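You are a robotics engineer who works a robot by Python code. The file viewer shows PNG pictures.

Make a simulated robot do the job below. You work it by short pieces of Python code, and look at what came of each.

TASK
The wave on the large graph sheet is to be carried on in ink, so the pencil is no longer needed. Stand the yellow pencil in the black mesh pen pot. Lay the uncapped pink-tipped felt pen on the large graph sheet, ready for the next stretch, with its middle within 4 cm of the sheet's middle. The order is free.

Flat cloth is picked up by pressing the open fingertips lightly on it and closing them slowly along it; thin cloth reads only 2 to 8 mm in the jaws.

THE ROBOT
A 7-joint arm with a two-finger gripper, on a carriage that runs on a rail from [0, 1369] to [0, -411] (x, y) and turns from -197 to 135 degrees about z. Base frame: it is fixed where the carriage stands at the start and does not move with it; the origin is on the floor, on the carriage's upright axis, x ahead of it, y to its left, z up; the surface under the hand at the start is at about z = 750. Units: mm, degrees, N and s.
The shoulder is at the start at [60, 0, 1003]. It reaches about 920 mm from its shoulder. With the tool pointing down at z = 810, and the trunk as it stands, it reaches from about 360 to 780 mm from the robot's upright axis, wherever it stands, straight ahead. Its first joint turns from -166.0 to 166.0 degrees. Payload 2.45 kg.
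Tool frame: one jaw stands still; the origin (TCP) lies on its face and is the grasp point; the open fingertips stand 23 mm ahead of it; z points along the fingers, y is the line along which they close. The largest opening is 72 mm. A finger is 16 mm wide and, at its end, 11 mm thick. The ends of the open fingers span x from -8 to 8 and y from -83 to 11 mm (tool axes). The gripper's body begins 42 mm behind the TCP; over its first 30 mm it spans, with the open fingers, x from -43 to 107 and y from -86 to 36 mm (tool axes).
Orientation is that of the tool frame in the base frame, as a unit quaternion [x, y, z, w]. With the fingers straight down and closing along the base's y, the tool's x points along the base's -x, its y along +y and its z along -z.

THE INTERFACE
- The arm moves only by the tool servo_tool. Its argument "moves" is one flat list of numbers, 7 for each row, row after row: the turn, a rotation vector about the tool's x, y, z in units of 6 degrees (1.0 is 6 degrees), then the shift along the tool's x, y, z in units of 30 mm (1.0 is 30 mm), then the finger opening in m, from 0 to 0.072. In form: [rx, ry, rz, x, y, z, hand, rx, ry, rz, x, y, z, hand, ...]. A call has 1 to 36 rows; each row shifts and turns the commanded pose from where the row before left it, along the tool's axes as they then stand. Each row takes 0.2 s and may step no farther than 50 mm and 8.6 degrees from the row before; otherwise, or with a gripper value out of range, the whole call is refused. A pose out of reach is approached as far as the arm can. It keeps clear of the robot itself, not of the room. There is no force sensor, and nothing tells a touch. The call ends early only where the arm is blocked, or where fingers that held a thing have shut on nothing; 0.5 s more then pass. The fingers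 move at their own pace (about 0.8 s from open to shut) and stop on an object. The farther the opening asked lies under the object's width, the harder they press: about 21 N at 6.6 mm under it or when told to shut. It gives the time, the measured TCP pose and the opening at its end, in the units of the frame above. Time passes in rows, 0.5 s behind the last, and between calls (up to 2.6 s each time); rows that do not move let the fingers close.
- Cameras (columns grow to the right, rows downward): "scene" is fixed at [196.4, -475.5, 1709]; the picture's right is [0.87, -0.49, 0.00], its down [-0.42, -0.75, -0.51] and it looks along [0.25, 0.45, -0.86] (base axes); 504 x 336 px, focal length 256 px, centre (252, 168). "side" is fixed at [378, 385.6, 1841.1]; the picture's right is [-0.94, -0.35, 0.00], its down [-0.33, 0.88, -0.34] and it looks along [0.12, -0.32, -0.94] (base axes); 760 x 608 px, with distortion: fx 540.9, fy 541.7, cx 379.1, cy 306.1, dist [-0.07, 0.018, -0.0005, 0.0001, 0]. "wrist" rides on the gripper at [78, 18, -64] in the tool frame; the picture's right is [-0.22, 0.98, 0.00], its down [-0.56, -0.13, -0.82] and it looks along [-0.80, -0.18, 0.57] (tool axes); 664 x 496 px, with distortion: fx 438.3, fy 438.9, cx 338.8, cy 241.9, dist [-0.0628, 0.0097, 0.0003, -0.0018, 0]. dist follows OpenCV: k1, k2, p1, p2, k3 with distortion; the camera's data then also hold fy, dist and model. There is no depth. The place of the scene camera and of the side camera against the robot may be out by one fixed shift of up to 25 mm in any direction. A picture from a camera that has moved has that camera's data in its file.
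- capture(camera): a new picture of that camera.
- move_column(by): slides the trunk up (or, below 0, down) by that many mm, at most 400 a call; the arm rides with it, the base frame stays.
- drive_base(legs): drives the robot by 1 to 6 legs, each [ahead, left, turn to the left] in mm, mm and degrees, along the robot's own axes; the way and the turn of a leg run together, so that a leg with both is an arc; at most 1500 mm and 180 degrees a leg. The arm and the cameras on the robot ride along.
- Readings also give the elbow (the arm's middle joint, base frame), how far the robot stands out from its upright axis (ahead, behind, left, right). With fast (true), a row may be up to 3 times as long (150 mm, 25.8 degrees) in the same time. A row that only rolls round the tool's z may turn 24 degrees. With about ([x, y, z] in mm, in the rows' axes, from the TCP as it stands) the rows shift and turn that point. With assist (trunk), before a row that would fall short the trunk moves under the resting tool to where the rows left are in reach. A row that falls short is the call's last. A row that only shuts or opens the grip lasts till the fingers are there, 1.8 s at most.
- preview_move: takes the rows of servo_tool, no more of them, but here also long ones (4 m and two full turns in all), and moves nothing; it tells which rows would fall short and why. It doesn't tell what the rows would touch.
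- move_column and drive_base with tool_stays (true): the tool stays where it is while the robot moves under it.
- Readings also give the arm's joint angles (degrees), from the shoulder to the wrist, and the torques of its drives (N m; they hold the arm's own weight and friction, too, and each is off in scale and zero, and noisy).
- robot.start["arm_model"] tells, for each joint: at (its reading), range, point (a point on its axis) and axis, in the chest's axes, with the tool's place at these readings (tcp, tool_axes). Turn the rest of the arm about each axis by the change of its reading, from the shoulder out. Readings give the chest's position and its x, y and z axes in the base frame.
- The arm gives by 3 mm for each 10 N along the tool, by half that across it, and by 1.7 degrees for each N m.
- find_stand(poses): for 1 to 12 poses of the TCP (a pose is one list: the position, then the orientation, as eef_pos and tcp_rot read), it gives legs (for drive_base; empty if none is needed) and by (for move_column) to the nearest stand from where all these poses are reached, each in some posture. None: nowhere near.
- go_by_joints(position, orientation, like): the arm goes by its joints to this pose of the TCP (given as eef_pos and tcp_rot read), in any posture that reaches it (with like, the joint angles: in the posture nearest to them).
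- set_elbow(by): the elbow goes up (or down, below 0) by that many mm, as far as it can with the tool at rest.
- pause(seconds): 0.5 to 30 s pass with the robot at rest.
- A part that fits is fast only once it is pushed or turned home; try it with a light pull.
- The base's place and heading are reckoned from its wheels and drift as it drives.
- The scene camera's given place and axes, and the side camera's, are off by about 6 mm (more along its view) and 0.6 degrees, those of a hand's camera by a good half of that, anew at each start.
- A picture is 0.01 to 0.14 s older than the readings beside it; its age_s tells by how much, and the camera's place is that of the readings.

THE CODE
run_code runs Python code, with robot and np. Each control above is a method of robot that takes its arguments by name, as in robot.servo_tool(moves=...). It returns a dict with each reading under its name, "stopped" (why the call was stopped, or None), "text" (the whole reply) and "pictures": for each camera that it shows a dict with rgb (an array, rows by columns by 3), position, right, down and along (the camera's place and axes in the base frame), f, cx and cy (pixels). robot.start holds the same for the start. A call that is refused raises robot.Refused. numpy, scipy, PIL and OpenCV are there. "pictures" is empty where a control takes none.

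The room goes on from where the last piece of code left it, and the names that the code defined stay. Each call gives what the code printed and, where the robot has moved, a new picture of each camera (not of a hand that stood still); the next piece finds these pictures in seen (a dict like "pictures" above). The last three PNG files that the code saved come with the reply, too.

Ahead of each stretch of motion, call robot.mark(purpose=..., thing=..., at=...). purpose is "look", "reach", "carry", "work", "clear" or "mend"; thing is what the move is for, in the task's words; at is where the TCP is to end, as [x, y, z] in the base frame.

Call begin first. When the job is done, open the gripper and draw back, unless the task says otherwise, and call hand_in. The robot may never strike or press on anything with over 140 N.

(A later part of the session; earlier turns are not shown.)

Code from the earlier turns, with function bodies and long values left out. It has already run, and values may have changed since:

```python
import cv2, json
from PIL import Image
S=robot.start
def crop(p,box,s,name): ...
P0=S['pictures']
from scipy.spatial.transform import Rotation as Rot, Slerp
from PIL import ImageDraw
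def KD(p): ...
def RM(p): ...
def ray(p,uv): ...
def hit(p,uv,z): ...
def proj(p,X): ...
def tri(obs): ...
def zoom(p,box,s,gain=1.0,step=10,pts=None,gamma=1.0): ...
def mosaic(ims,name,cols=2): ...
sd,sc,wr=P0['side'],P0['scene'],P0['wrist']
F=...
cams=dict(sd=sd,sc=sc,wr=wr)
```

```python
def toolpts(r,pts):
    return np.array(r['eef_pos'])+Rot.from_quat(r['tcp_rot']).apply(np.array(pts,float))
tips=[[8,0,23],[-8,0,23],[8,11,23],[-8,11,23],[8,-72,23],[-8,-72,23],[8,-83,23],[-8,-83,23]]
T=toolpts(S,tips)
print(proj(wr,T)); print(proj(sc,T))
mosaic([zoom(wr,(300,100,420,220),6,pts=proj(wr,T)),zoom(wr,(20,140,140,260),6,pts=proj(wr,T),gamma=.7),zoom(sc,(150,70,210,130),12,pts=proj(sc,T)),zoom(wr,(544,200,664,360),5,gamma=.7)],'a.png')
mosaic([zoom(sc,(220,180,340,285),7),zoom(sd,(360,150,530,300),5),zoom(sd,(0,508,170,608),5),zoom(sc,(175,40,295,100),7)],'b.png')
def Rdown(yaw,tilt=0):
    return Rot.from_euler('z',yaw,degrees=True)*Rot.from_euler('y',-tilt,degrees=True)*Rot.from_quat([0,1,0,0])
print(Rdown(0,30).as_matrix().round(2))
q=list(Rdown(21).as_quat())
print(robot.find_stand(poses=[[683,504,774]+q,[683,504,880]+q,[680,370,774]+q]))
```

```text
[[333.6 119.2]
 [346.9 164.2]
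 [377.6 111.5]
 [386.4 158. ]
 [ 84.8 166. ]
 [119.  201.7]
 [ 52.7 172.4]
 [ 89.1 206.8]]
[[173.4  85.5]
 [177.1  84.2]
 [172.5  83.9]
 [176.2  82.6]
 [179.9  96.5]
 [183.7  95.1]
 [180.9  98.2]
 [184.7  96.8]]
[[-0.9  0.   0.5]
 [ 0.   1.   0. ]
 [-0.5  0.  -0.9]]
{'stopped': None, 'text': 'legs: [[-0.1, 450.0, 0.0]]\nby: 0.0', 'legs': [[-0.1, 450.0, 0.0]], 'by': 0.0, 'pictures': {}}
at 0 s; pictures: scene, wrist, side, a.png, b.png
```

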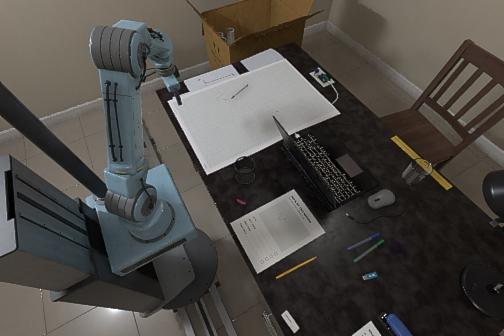

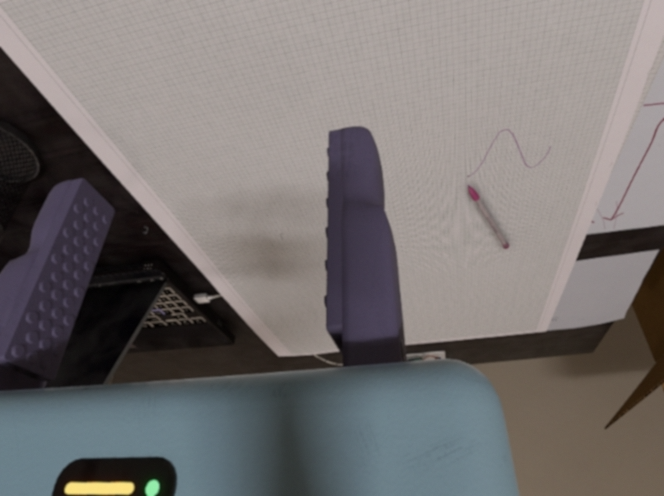

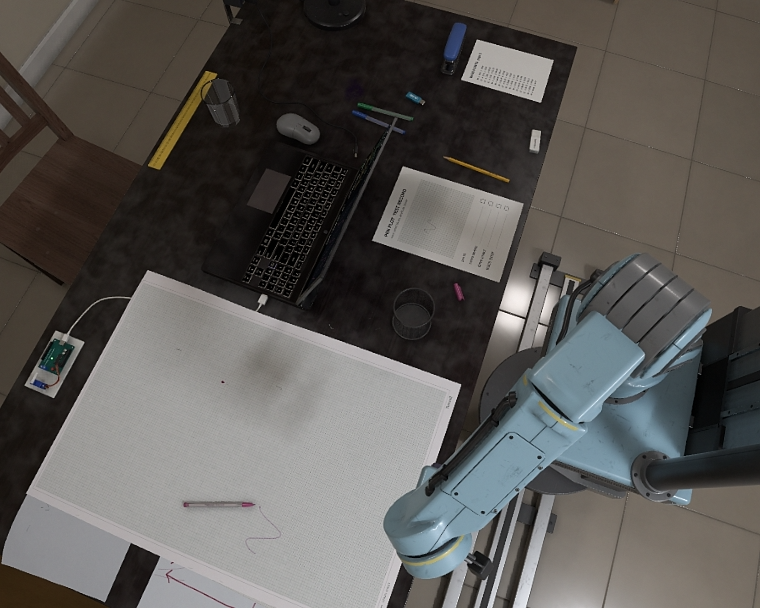

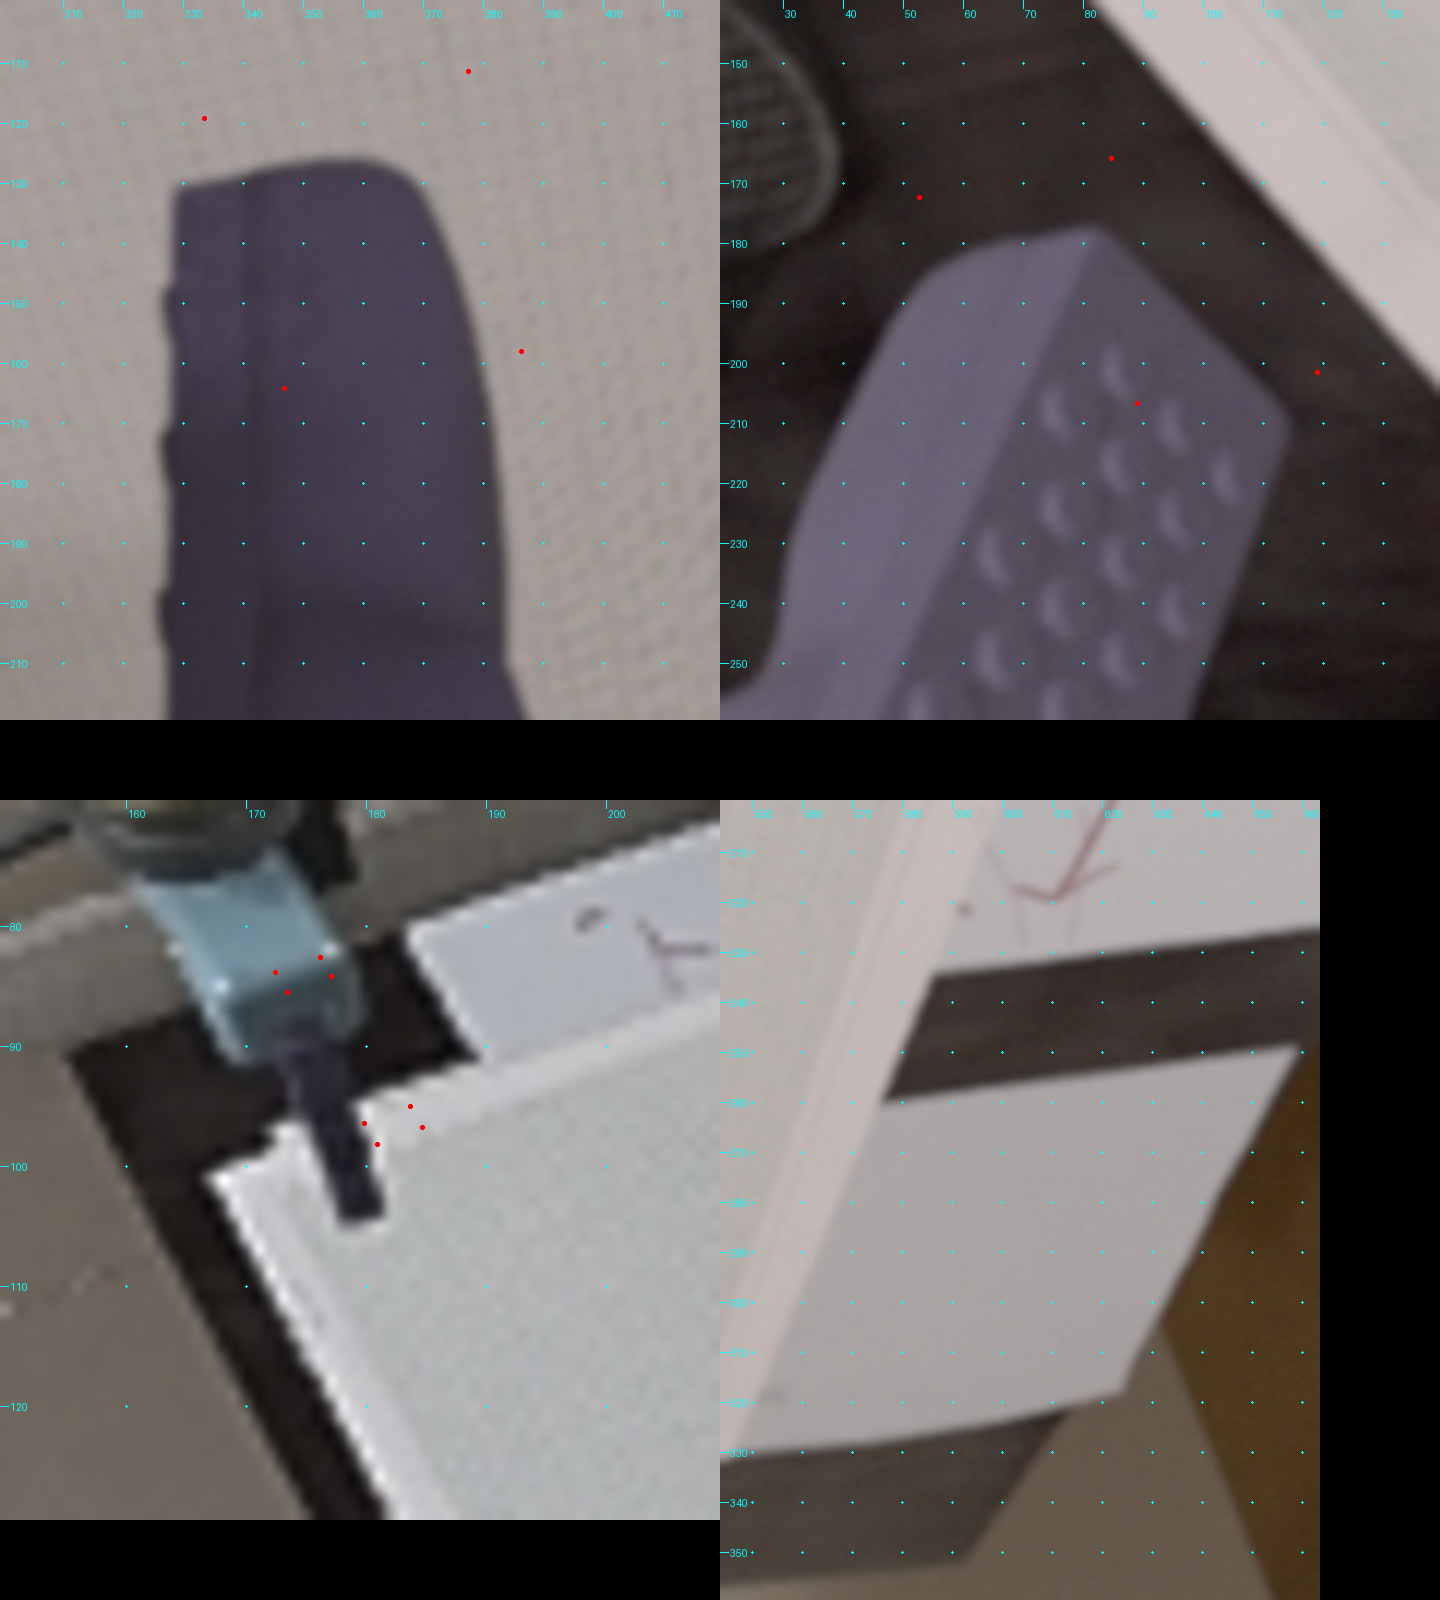

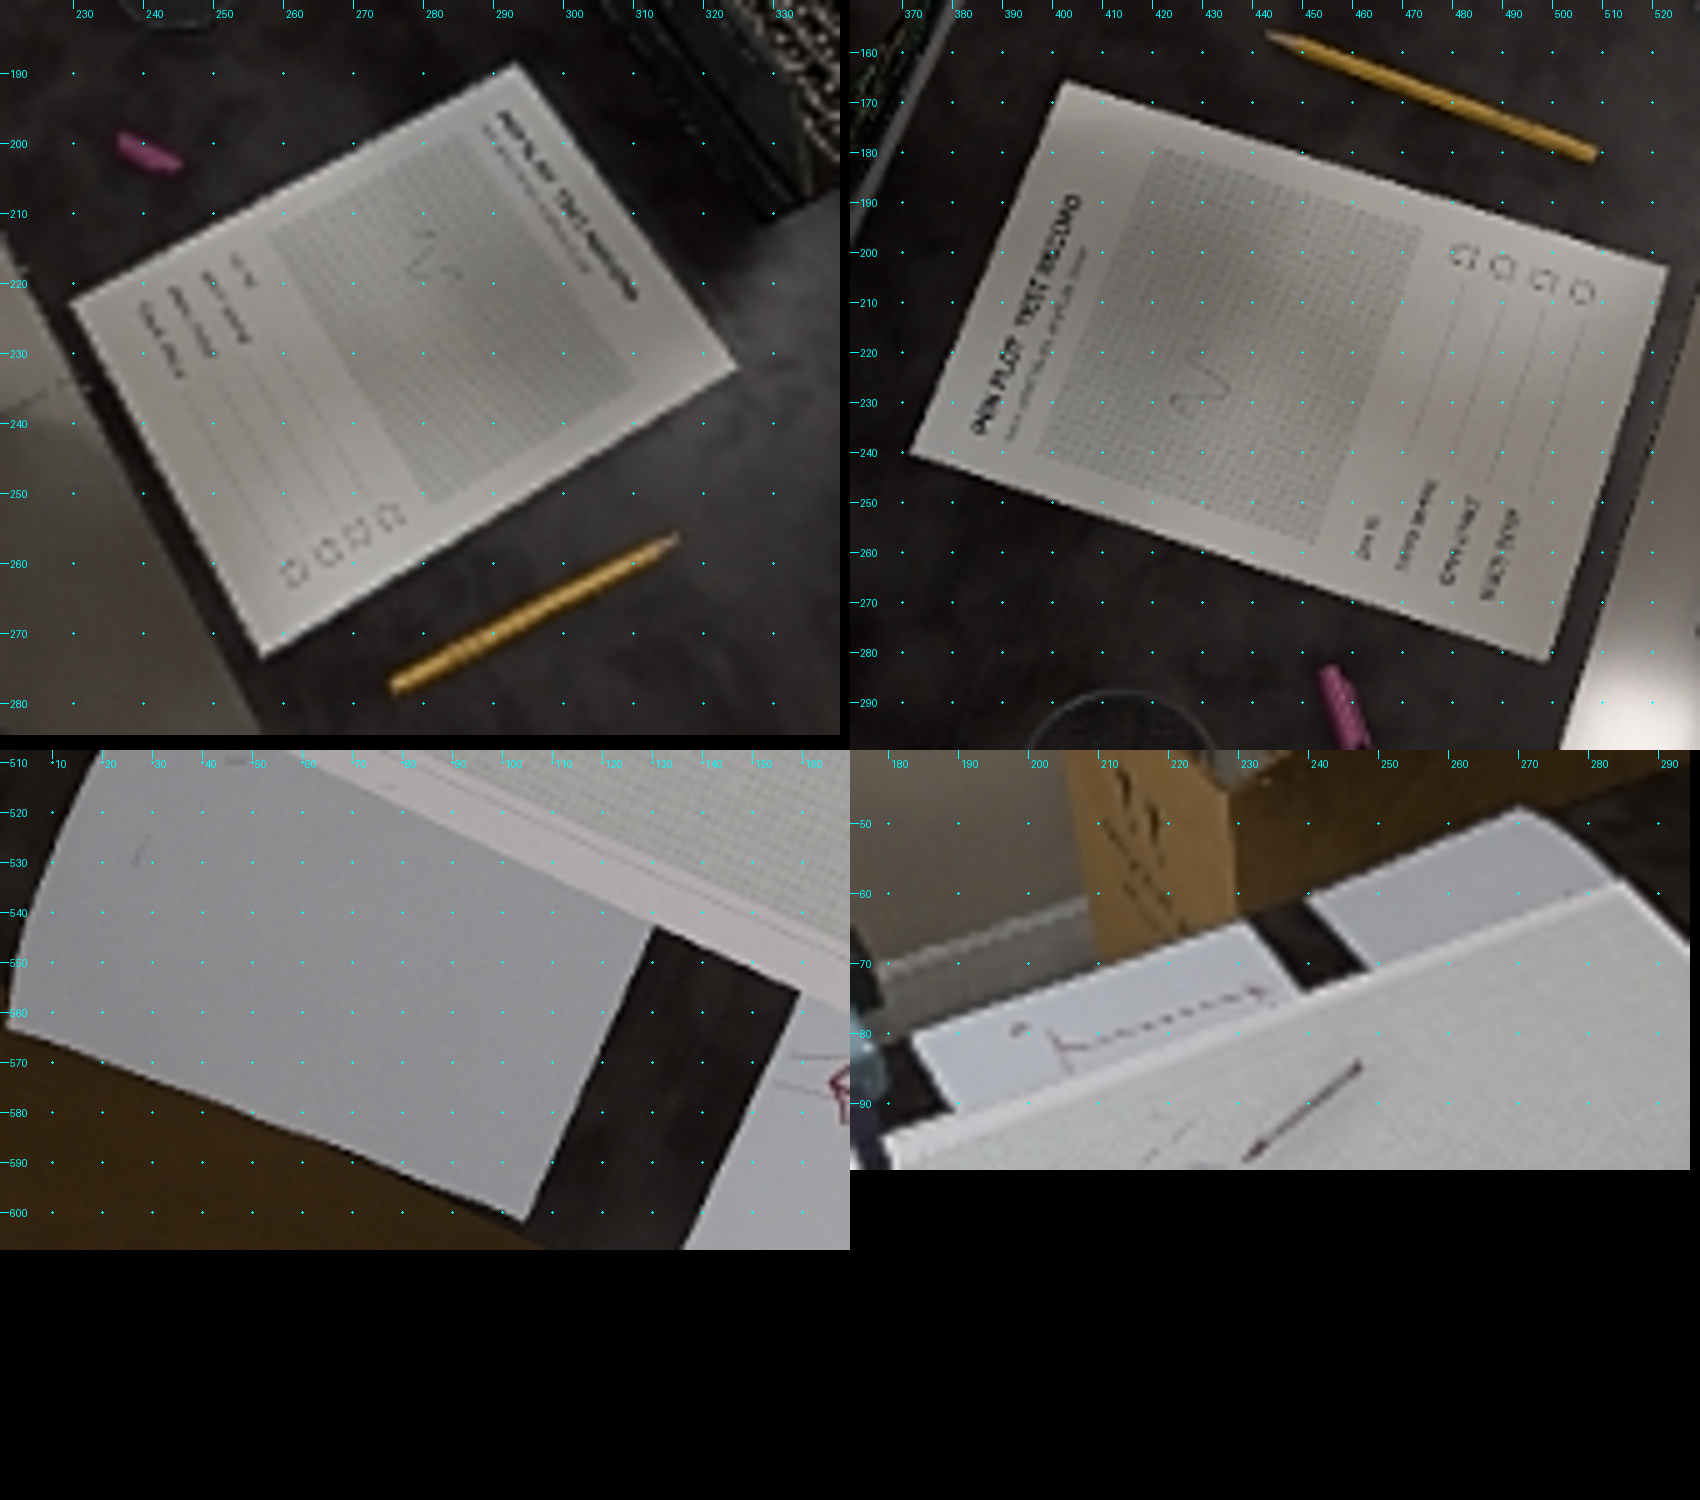

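```python
robot.mark(purpose="reach",thing="uncapped pink-tipped felt pen",at=[685,505,775])
r1=robot.drive_base(legs=[[0,280,0]])
print(r1['text'])
```

```text
t: 2.1
eef_pos: [333.2, 680.3, 1005.5]
tcp_rot: [0.001, 1.0, 0.0, 0.0]
finger_gap: 72.0
joint angles: [-40.1, 26.4, 21.4, 102.5, -28.6, 62.3, 49.8]
joint torques: [0.33, -28.17, 1.19, -6.25, 0.08, 0.15, 0.0]
elbow: [213.2, 427.8, 1350.2]
trunk travel left (down, up): [-486.0, 104.0]
robot x, y, heading: [1.8, 280.7, -0.1]
stands out: [398.0, 228.0, 1301.0, 899.0]
chest position: [0.7, 278.4, 1004.3]
chest axes: [[1.0, -0.0008, 0.0], [0.0008, 1.0, 0.0001], [0.0, -0.0001, 1.0]]
at 2 s; pictures: scene, wrist, side
```

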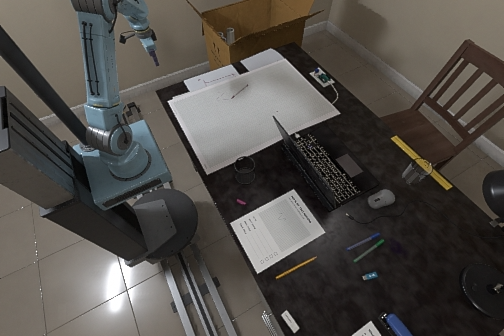

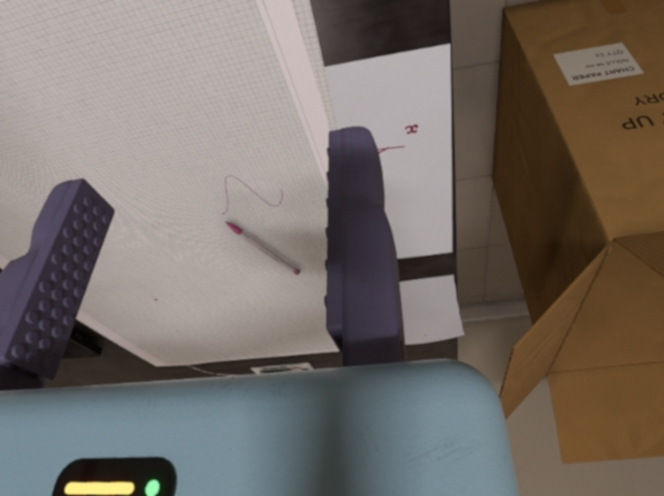

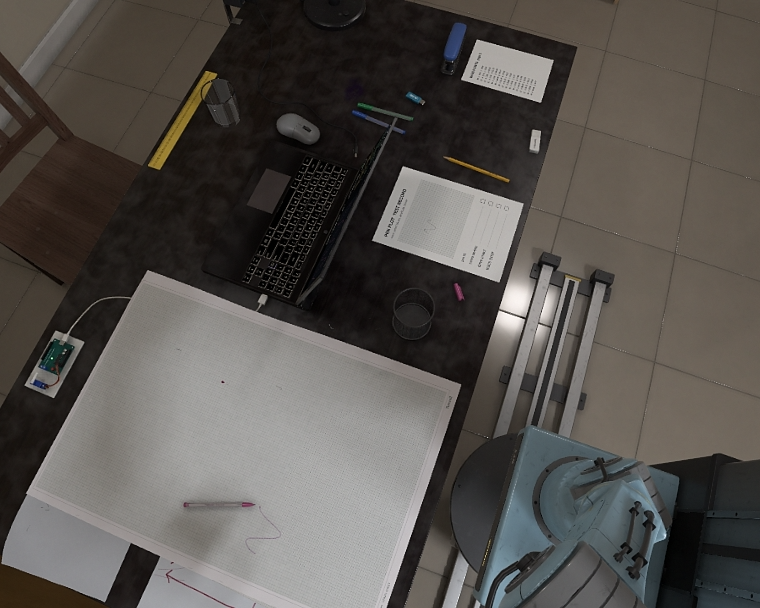

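```python
P1=dict(seen); w1=P1['wrist']
print({a:b for a,b in w1.items() if a!='rgb'})
mosaic([zoom(w1,(200,165,320,285),6),zoom(w1,(110,270,230,390),6),zoom(w1,(370,230,490,350),6),zoom(P1['scene'],(130,40,210,120),9)],'a.png')
mosaic([zoom(wr,(440,110,560,230),6),zoom(wr,(110,200,230,320),6,gamma=.7),zoom(sd,(160,290,340,400),4,gamma=.7),zoom(sd,(140,548,270,608),6)],'b.png')
```

```text
{'position': array([ 255. ,  698.8, 1068.4]), 'right': array([0.2, 1. , 0. ]), 'down': array([ 0.6, -0.1,  0.8]), 'along': array([ 0.8, -0.2, -0.6]), 'f': 438.3, 'cx': 338.8, 'cy': 241.9, 'fy': 438.9, 'dist': array([-0.1,  0. ,  0. , -0. ,  0. ]), 'model': 'radial', 'age_s': 0.104}
at 2 s; pictures: a.png, b.png
```

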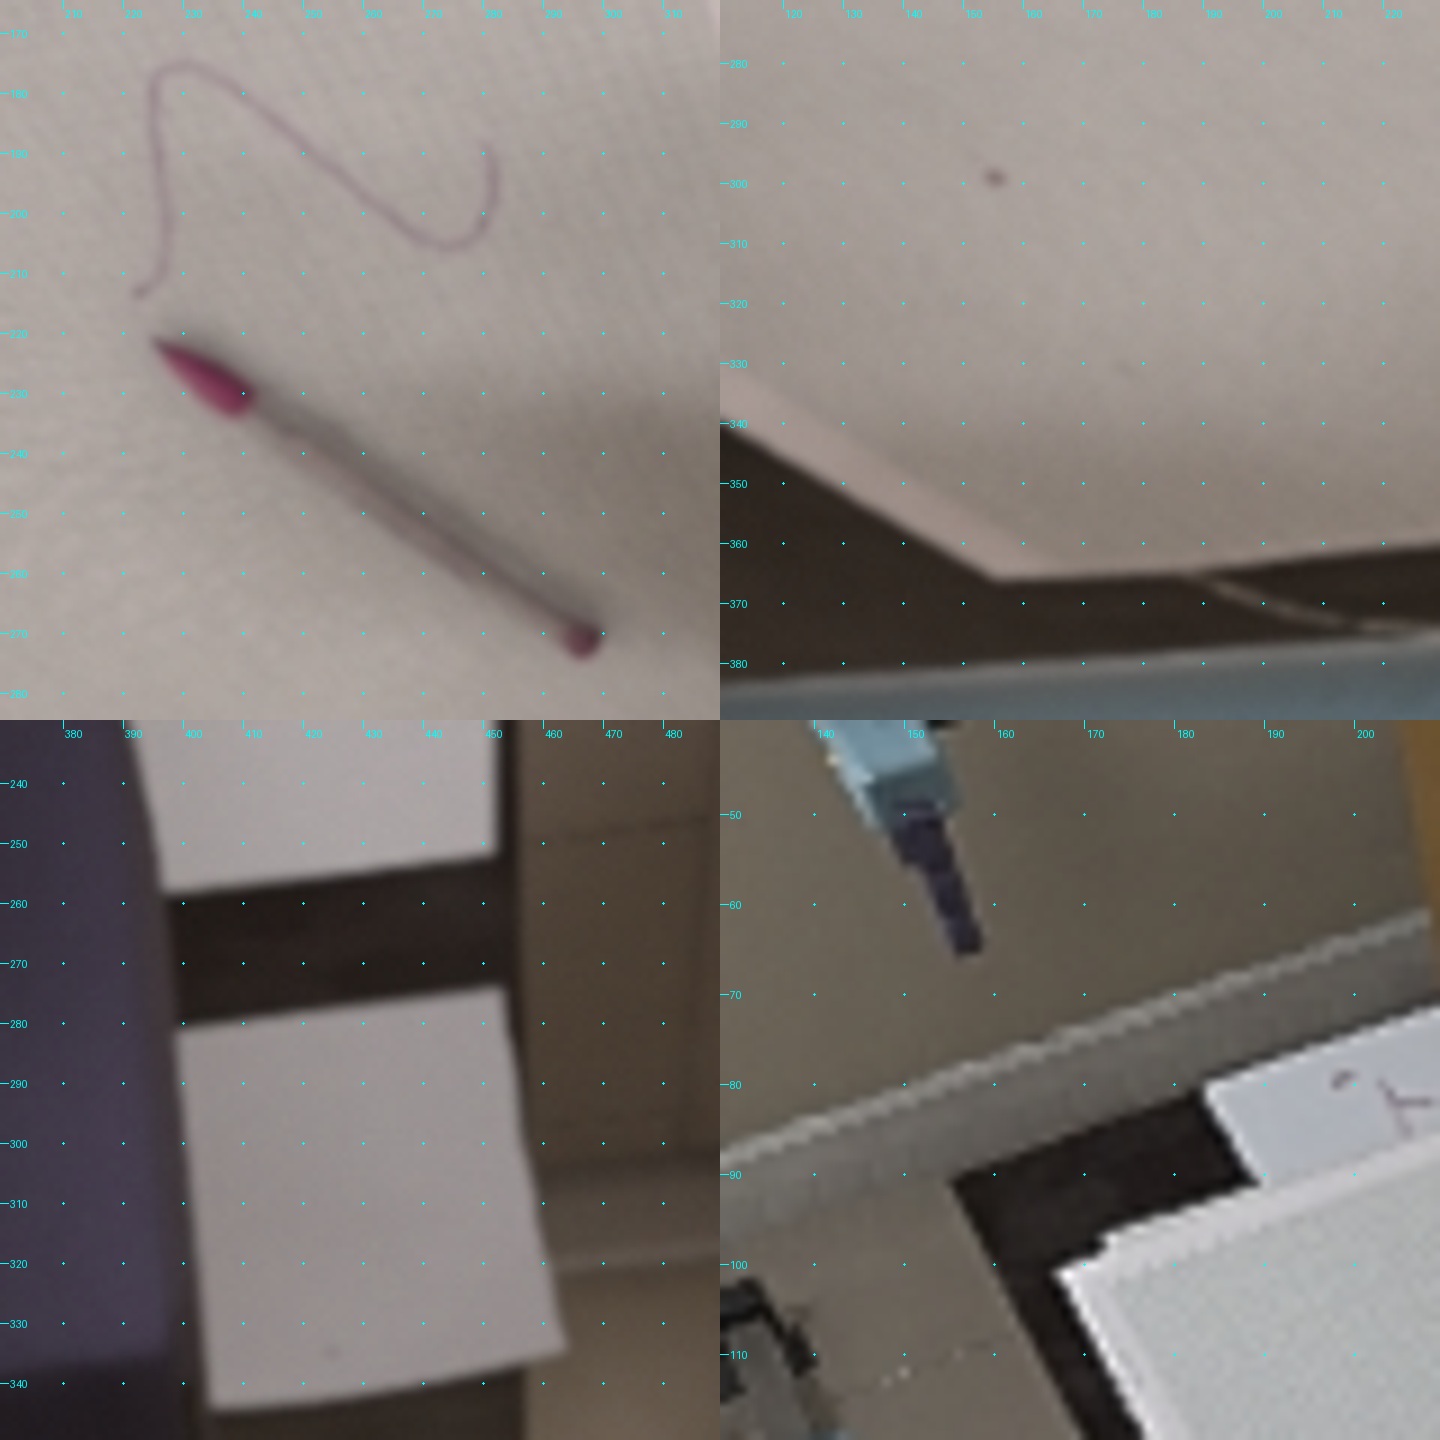

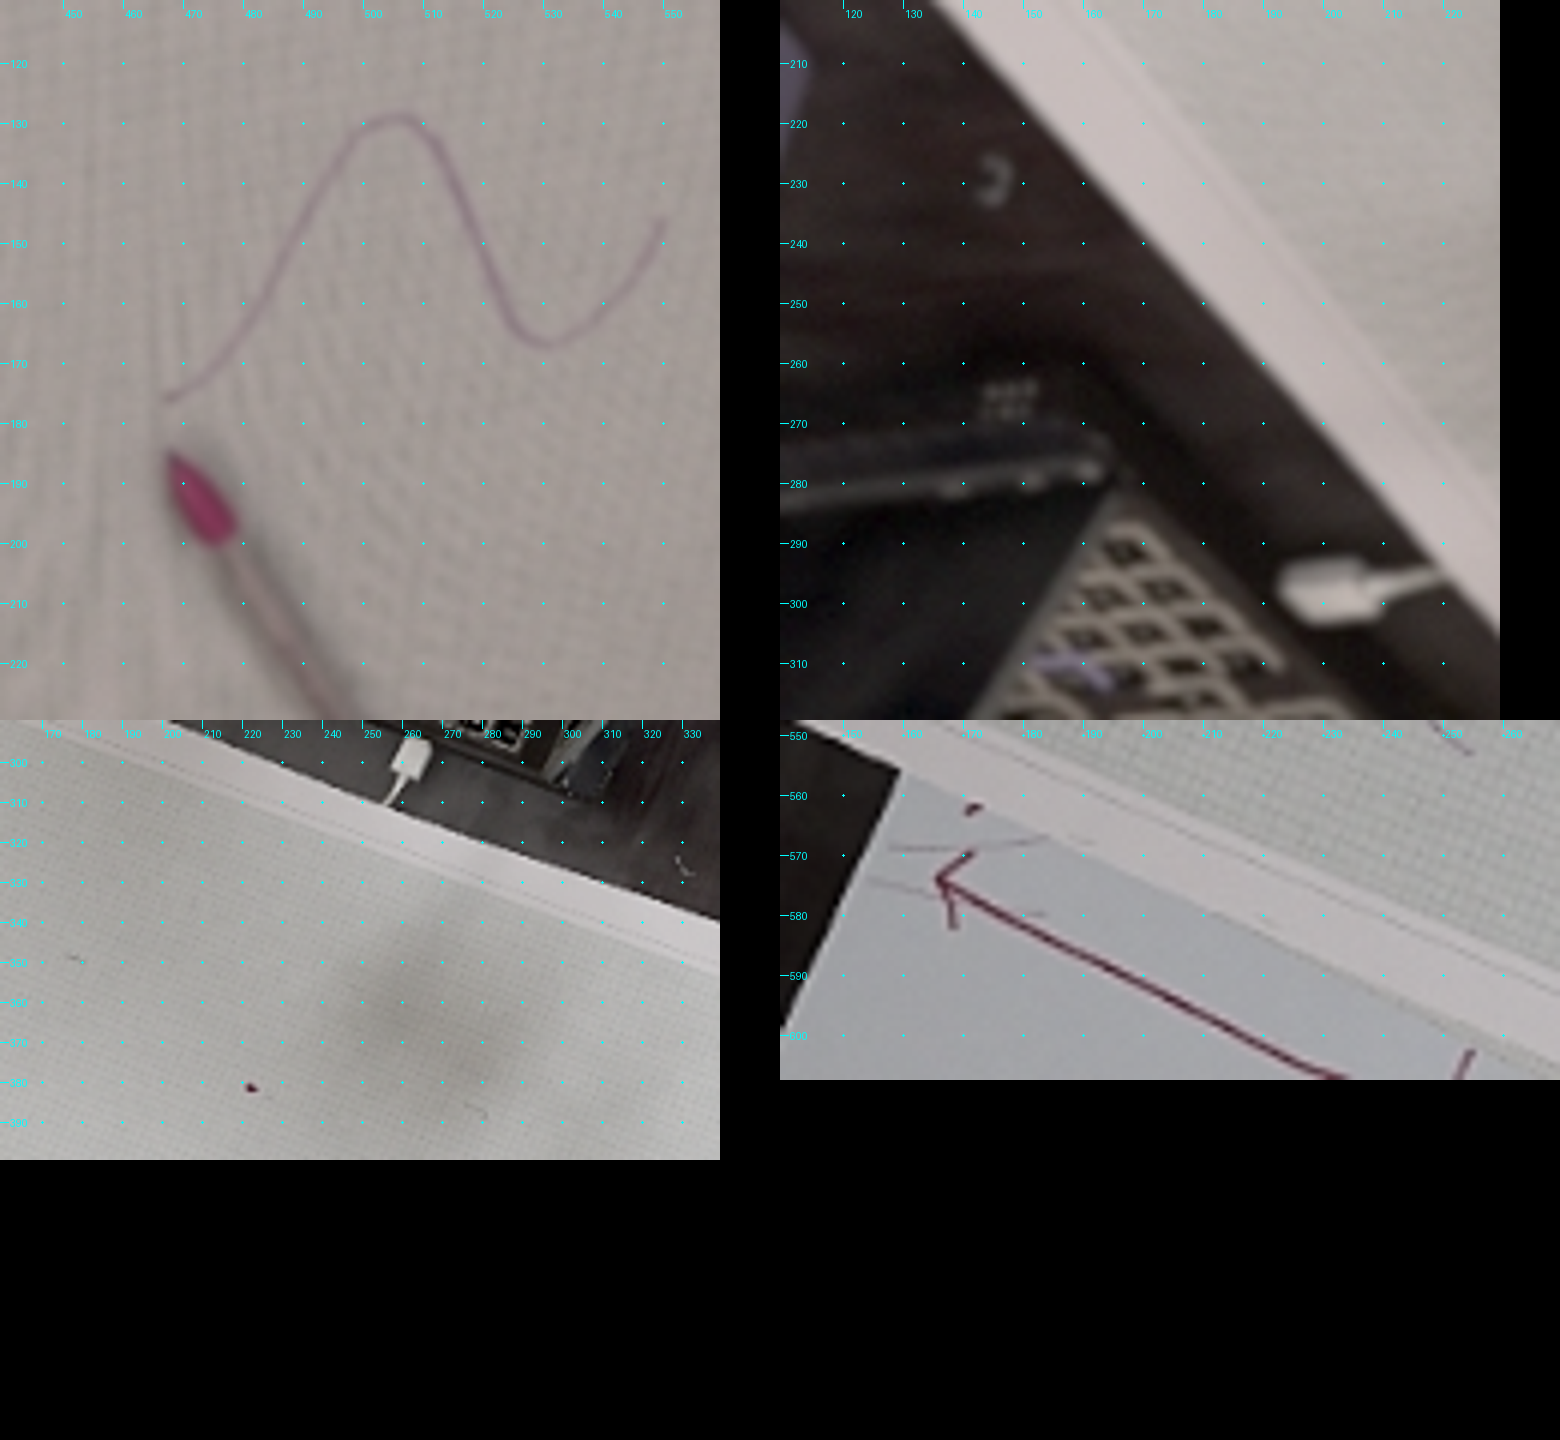

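```python
from scipy.optimize import least_squares
cams=dict(sd=sd,sc=sc,wr=wr,w1=w1)
reads=dict(wr=S,w1=r1)
F={
'pen_tip':dict(sd=(254.7,504),sc=(230.6,98.3),wr=(467.5,184.7),w1=(224.8,221.2)),
'pen_end':dict(sd=(183.5,504.2),sc=(247.6,84.3),wr=(506,245.8),w1=(296.8,271.5)),
'pcl_tip':dict(sd=(442,156),sc=(316.7,256.2)),
'pcl_end':dict(sd=(508.7,180.4),sc=(275.5,277.7)),
'pot_top':dict(sd=(413.5,307.2),sc=(244.1,164.2)),
'pot_bot':dict(sd=(411.3,321),sc=(244.6,175.5)),
'c_near_r':dict(sd=(460.6,383.6),sc=(206.9,175.1)),
'c_far_r':dict(sd=(147,269.2),sc=(340.5,113.2),wr=(277.8,356.6),w1=(155.3,366.3)),
'c_far_l':dict(sd=(25.2,493.2),sc=(284.8,57.8),wr=(546,331.4)),
'c_near_l':dict(sc=(166.5,100.9)),
'wave0':dict(sd=(259.3,506.3),wr=(467.5,176),w1=(222.3,213.3)),
'wave1':dict(sd=(254.5,553),wr=(549.8,146.2),w1=(280.6,189)),
'dot':dict(sd=(222.3,381.5),sc=(276.7,111),w1=(155.2,299)),
'gapA':dict(sd=(159.6,555.8),sc=(239.5,74.3),wr=(586.2,234.4)),
'gapB':dict(sd=(130.3,542.6),sc=(249,71.2),wr=(576,260.2)),
'papB':dict(sd=(104.6,602),sc=(239.7,60.6),wr=(659.6,248.4),w1=(453.4,273.6)),
'papA':dict(sc=(230.8,63.6),w1=(452.3,252)),
'arrow':dict(sd=(165.7,574),wr=(610.7,219.5)),
'dot2':dict(sd=(171.7,562.2),wr=(592.4,221.4)),
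'f1':dict(sd=(402.2,165.4),sc=(325.2,232)),
'f2':dict(sd=(523.3,203),sc=(256.8,273.8)),
'f3':dict(sd=(499.2,282.2),sc=(229.2,222.6)),
'f4':dict(sd=(371,240.2),sc=(293.3,188.2)),
'usb':dict(sd=(262.3,299.5),wr=(201,298)),
}
H={k:(0,.7) for k in F}
H.update(pen_tip=(4,1.5),pen_end=(4.5,1),pcl_tip=(3.7,1),pcl_end=(3.7,1),pot_top=(95,30),pot_bot=(2,2),usb=(9,6))
# nominal wrist mount
Rt=Rot.from_quat(S['tcp_rot']); Rm=Rt.inv().as_matrix()@RM(wr); tm=np.array([78.,18,-64])
wtool=dict(wr); wtool.update(position=tm,right=Rm[:,0],down=Rm[:,1],along=Rm[:,2])
fing=[([8,0,23],(328,129.5)),([8,-72,23],(82.5,176)),([-8,-72,23],(115.5,210))]
toolobs=[('wr','sc',[0,-80,22],(179.7,104.5)),('w1','sc',[0,-80,22],(157.3,65.6))]
def adj(p,d):
    q=dict(p);R=RM(p)@Rot.from_rotvec(np.radians(d[3:6])).as_matrix()
    q.update(position=np.array(p['position'])+RM(p)@d[:3],right=R[:,0],down=R[:,1],along=R[:,2]);return q
def BA(verbose=True,zprior=(750,4),extra=None):
    names=list(F);ws=[c for c in cams if c[0]=='w']
    x0=np.concatenate([np.zeros(18),[750],np.zeros(6*len(ws))]+[hit(cams[list(F[n])[0]],list(F[n].values())[0],750+H[n][0]) for n in names])
    def unpack(x):
        C=dict(sd=adj(sd,x[:6]),sc=adj(sc,x[6:12]))
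        for i,w in enumerate(ws): C[w]=adj(adj(cams[w],x[19+6*i:25+6*i]),x[12:18])
        return C,dict(zip(names,x[19+6*len(ws):].reshape(-1,3)))
    def res(x):
        C,X=unpack(x);r=[x[:3]/15,x[3:6]/.5,x[6:9]/15,x[9:12]/.5,x[12:15]/3,x[15:18]/.3,[(x[18]-zprior[0])/zprior[1]]]
        for i,w in enumerate(ws): r+=[x[19+6*i:22+6*i]/1.0,x[22+6*i:25+6*i]/.1]
        for n in names:
            r.append([(X[n][2]-x[18]-H[n][0])/H[n][1]])
        for c in C:
            ns=[n for n in names if c in F[n]]
            if ns: r.append(((proj(C[c],[X[n] for n in ns])-np.array([F[n][c] for n in ns]))/(.5 if c[0]=='s' else .8)).ravel())
        r.append((X['pot_top']-X['pot_bot'])[:2]/.5)
        wt=adj(wtool,x[12:18])
        for P,uv in fing: r.append((proj(wt,P)[0]-uv)/2.5)
        for w,c,P,uv in toolobs: r.append((proj(C[c],toolpts(reads[w],[P]))[0]-uv)/.7)
        if extra: r+=extra(C,X,x)
        return np.concatenate(r)
    s=least_squares(res,x0,loss='soft_l1',f_scale=2.)
    C,X=unpack(s.x);cov=np.sqrt(np.diag(np.linalg.inv(s.jac.T@s.jac)))
    print('cost',s.cost,'table',s.x[18],cov[18])
    with np.printoptions(precision=2): print(s.x[:18].reshape(3,6)); print(s.x[19:19+6*len(ws)].reshape(-1,6))
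    if verbose:
        for i,n in enumerate(names): print(n,X[n],cov[19+6*len(ws)+3*i:][:3],{c:(proj(C[c],X[n])[0]-F[n][c]).round(1).tolist() for c in F[n]})
    return C,X,s.x
C,X,xs=BA()
print('mid',(X['c_near_r']+X['c_far_r']+X['c_far_l']+X['c_near_l'])/4)
d=X['pen_end']-X['pen_tip'];print((X['pen_end']+X['pen_tip'])/2,np.linalg.norm(d),np.degrees(np.arctan2(d[1],d[0])))
```

```text
cost 13.577517597035131 table 749.2509100040127 1.9597733220948195
[[-13.65   3.73  -3.98   0.33  -0.27   0.21]
 [ 17.87 -15.4    5.73   0.76  -0.38   0.06]
 [  0.56  -1.23  -0.79   0.26   0.04   0.3 ]]
[[ 0.27 -0.21  0.    0.07  0.    0.05]
 [-0.12  0.41 -0.3  -0.04 -0.   -0.02]]
pen_tip [618.6 480.8 753.1] [2.3 1.7 2. ] {'sd': [-0.1, 0.1], 'sc': [0.1, 0.0], 'wr': [0.1, -0.0], 'w1': [-0.3, -0.0]}
pen_end [747.  530.5 753.6] [3.  2.1 2.1] {'sd': [0.3, 0.0], 'sc': [-0.2, 0.2], 'wr': [-0.4, 0.2], 'w1': [0.8, 0.5]}
pcl_tip [ 525.1 -394.   752.8] [3.8 6.3 2.2] {'sd': [0.1, -0.0], 'sc': [0.1, -0.1]}
pcl_end [ 356.  -382.8  753.1] [3.5 6.2 2.2] {'sd': [-0.1, 0.1], 'sc': [0.0, 0.1]}
pot_top [458.1  29.  844. ] [2.3 3.4 3.3] {'sd': [-0.0, -0.3], 'sc': [-0.0, 0.3]}
pot_bot [458.1  28.9 753.4] [2.3 3.4 2.7] {'sd': [-0.1, 0.6], 'sc': [0.2, 0.3]}
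c_near_r [318.9 118.8 749.1] [2.  3.  2.1] {'sd': [0.2, -0.2], 'sc': [-0.0, -0.7]}
c_far_r [1055.6  114.8  749.4] [5.2 3.9 2.1] {'sd': [-0.2, -0.1], 'sc': [-0.2, -0.2], 'wr': [-0.3, -0.5], 'w1': [0.0, -0.3]}
c_far_l [1056.8  629.9  749.4] [4.9 3.1 2.1] {'sd': [-0.1, -0.1], 'sc': [-0.1, 0.0], 'wr': [0.0, -0.5]}
c_near_l [317.3 635.5 749.3] [3.2 4.8 2.1] {'sc': [0.0, 0.0]}
wave0 [609.3 481.5 749.2] [2.2 1.7 2. ] {'sd': [0.0, -0.0], 'wr': [0.2, -0.1], 'w1': [-0.1, 0.2]}
wave1 [584.  561.4 749.3] [2.1 1.7 2. ] {'sd': [-0.2, -0.1], 'wr': [0.2, 0.1], 'w1': [-0.2, -0.4]}
dot [782.1 285.8 749.1] [3.3 2.6 2.1] {'sd': [-0.1, 0.1], 'sc': [-0.1, 0.2], 'w1': [-0.2, 0.4]}
gapA [750.3 631.7 749.3] [3.1 2.3 2.1] {'sd': [-0.1, 0.0], 'sc': [-0.1, 0.1], 'wr': [-0.1, -0.2]}
gapB [813.6 631.9 749.1] [3.4 2.4 2.1] {'sd': [0.1, 0.2], 'sc': [0.1, -0.4], 'wr': [-0.3, 0.3]}
papB [810.4 741.8 749. ] [3.5 2.6 2.1] {'sd': [0.2, 0.1], 'sc': [-0.0, -0.0], 'wr': [0.0, 0.4], 'w1': [0.0, 0.2]}
papA [752.1 741.  749.4] [3.7 2.4 2.1] {'sc': [0.2, 0.1], 'w1': [0.1, -0.2]}
arrow [725.  655.5 749.2] [3.  2.3 2.1] {'sd': [0.0, -0.2], 'wr': [0.3, 0.0]}
dot2 [723.5 633.2 749.3] [2.9 2.2 2.1] {'sd': [-0.0, -0.0], 'wr': [-0.0, -0.1]}
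f1 [ 607.3 -337.7  749.3] [3.9 6.  2.1] {'sd': [-0.1, -0.1], 'sc': [-0.2, 0.1]}
f2 [ 307.1 -338.4  749.1] [3.3 5.9 2.1] {'sd': [0.2, -0.1], 'sc': [0.1, -0.3]}
f3 [ 306.2 -124.8  749.3] [2.6 4.5 2.1] {'sd': [0.0, 0.1], 'sc': [0.2, 0.1]}
f4 [ 607.  -123.9  749.4] [3.3 4.5 2.1] {'sd': [-0.1, 0.1], 'sc': [0.0, 0.4]}
usb [774.8  94.1 760.3] [3.8 3.4 2.8] {'sd': [0.1, -0.1], 'wr': [0.2, -0.1]}
mid [687.1 374.8 749.3]
[682.8 505.6 753.4] 137.63209024599314 21.141241704359135
at 2 s; pictures: none, as the robot has not moved
```

```python
def bez(ctrl,t):
    c=[np.array(p,float) for p in ctrl]
    while len(c)>1: c=[a+(b-a)*t for a,b in zip(c[:-1],c[1:])]
    return c[0]
def ease(n,ramp=.3):
    t=(np.arange(2000)+.5)/2000
    v=np.minimum(1,np.minimum(t,1-t)/ramp+.08); s=np.cumsum(v)/v.sum()
    return [s[int(round(2000*(i+1)/n))-1] for i in range(n)]
def path(ctrl,R0,R1,g0,g1,n,rr=(0,1),gr=(0,1),ramp=.3):
    ts=np.linspace(0,1,400);P=np.array([bez(ctrl,t) for t in ts])
    L=np.r_[0,np.cumsum(np.linalg.norm(np.diff(P,axis=0),axis=1))];L/=L[-1]
    sl=Slerp([0,1],Rot.concatenate([R0,R1]));out=[]
    for s in ease(n,ramp):
        a=np.clip((s-rr[0])/(rr[1]-rr[0]),0,1);b=np.clip((s-gr[0])/(gr[1]-gr[0]),0,1)
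        out.append((bez(ctrl,np.interp(s,L,ts)),sl([a])[0],g0+(g1-g0)*b))
    return out
def rows(p,R,poses):
    m=[];p=np.array(p,float);mx=[0,0]
    for q,Q,g in poses:
        rv=np.degrees((R.inv()*Q).as_rotvec());d=R.inv().apply(np.array(q)-p)
        mx=[max(mx[0],np.linalg.norm(d)),max(mx[1],np.linalg.norm(rv))]
        m+=list(rv/6)+list(d/30)+[min(.072,max(0,g/1000))];p,R=np.array(q,float),Q
    print(len(poses),'rows; max step',np.round(mx,1))
    return [float(v) for v in m]
def pose(r): return np.array(r['eef_pos'],float),Rot.from_quat(r['tcp_rot'])
Rp=Rdown(21.1)
penmid=(X['pen_end']+X['pen_tip'])/2
g=penmid+Rp.apply([0,7,0]); g[2]=773.5
pre=g+[0,0,42]
p,R=pose(r1)
m=rows(p,R,path([p,pre+[-60,25,110],pre],R,Rp,72,30,14,rr=(0,.9),gr=(.1,.9)))
pv=robot.preview_move(moves=m); print(pv['text'])
```

```text
14 rows; max step [42.   2.3]
every row is in reach
at 2 s; pictures: scene, wrist, side
```

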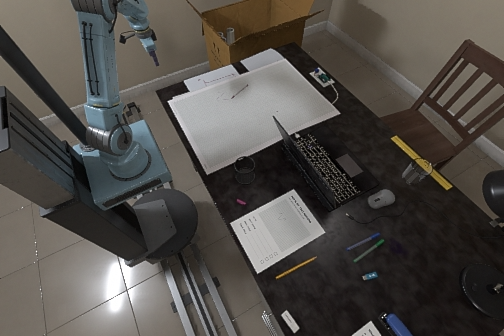

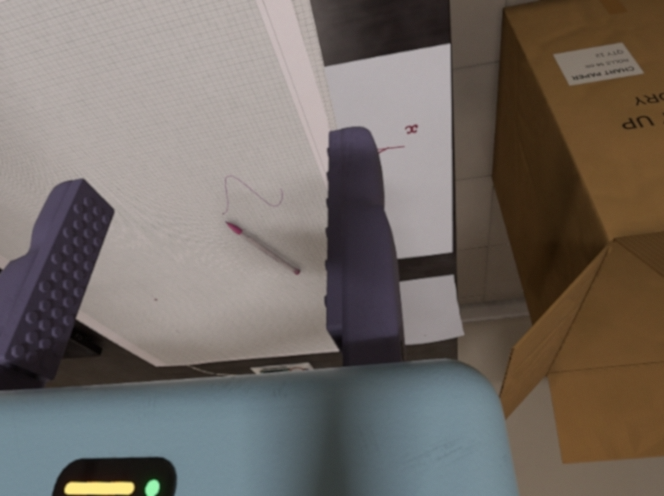

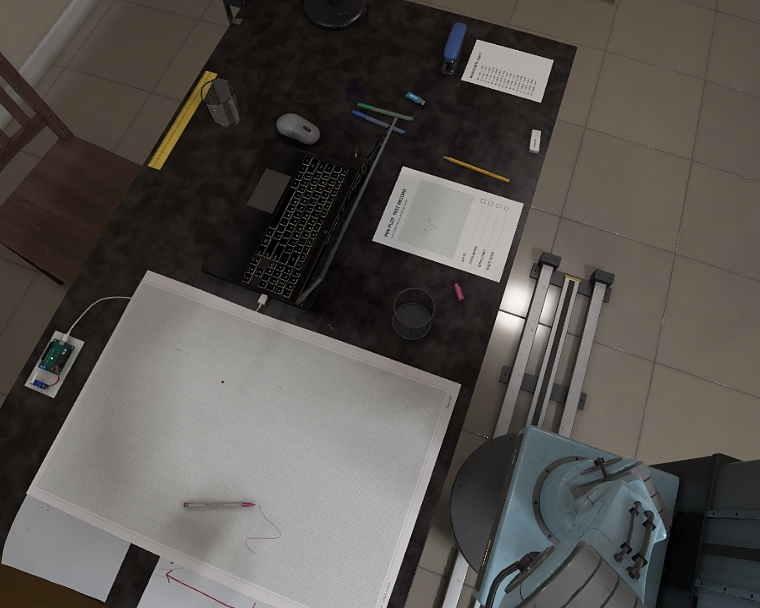

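```python
robot.mark(purpose="reach",thing="uncapped pink-tipped felt pen",at=[float(v) for v in g])
r2=robot.servo_tool(moves=m); print(r2['text'],pre,Rp.as_quat().round(4).tolist())
```

```text
t: 5.1
eef_pos: [680.3, 512.5, 815.0]
tcp_rot: [-0.183, 0.983, 0.0, -0.003]
finger_gap: 31.4
joint angles: [-12.7, 63.9, 17.4, 62.9, -36.7, 65.7, -7.6]
joint torques: [-0.68, -43.19, 1.64, -6.92, -0.03, 0.04, 0.06]
elbow: [430.6, 375.9, 1148.4]
joints allow a turn about the tool's z of: [250.0, -170.0]
trunk travel left (down, up): [-486.0, 104.0]
robot x, y, heading: [0.2, 277.8, -0.2]
stands out: [737.0, 228.0, 1301.0, 899.0]
chest position: [0.3, 278.8, 1004.7]
chest axes: [[1.0, -0.0008, -0.0001], [0.0008, 1.0, 0.0001], [0.0001, -0.0001, 1.0]] [680.3 512.2 815.5] [-0.1831, 0.9831, 0.0, 0.0]
at 5 s; pictures: scene, wrist, side
```

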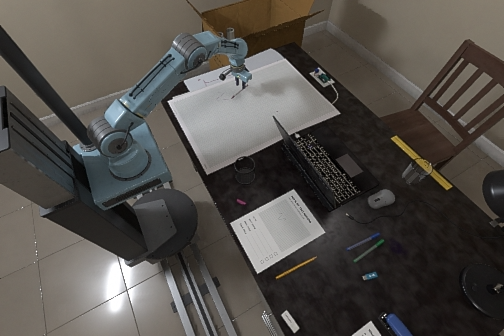

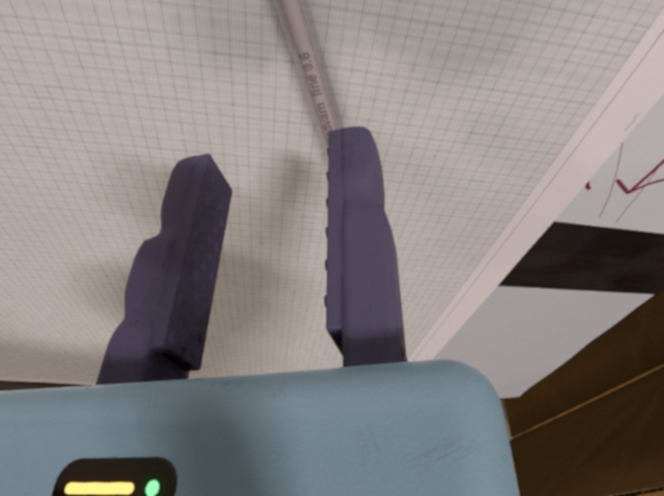

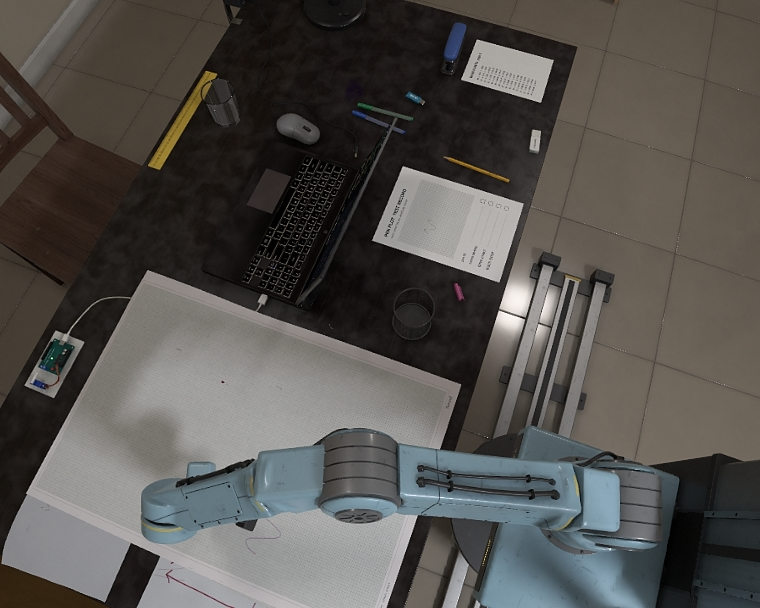

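```python
P2=dict(seen); w2=P2['wrist']; print(w2['position'],toolpts(r2,[tm]))
w2a=adj(w2,xs[12:18])
pts=proj(w2a,[X[k] for k in ['gapA','gapB','papB','arrow','dot2']]+[X['pen_tip']+(X['pen_end']-X['pen_tip'])*t for t in np.linspace(.4,1,7)])
print(pts)
mosaic([zoom(w2,(250,0,370,140),6,pts=pts),zoom(w2,(534,160,664,300),6,pts=pts),zoom(w2,(470,240,590,320),6,pts=pts),zoom(w2,(150,130,270,230),6,pts=proj(adj(wtool,xs[12:18]),[[8,-31.4,23],[-8,-31.4,23]]))],'a.png')
```

```text
[602.  501.1 878.4] [[601.4 501.3 879.5]]
[[555.7 224.7]
 [499.7 287.9]
 [657.9 295.6]
 [631.6 195.5]
 [590.7 188.3]
 [299.7  33.2]
 [312.1  73. ]
 [322.9 107.5]
 [332.2 137.5]
 [340.4 163.9]
 [347.6 187.2]
 [354.  208. ]]
at 5 s; pictures: a.png
```

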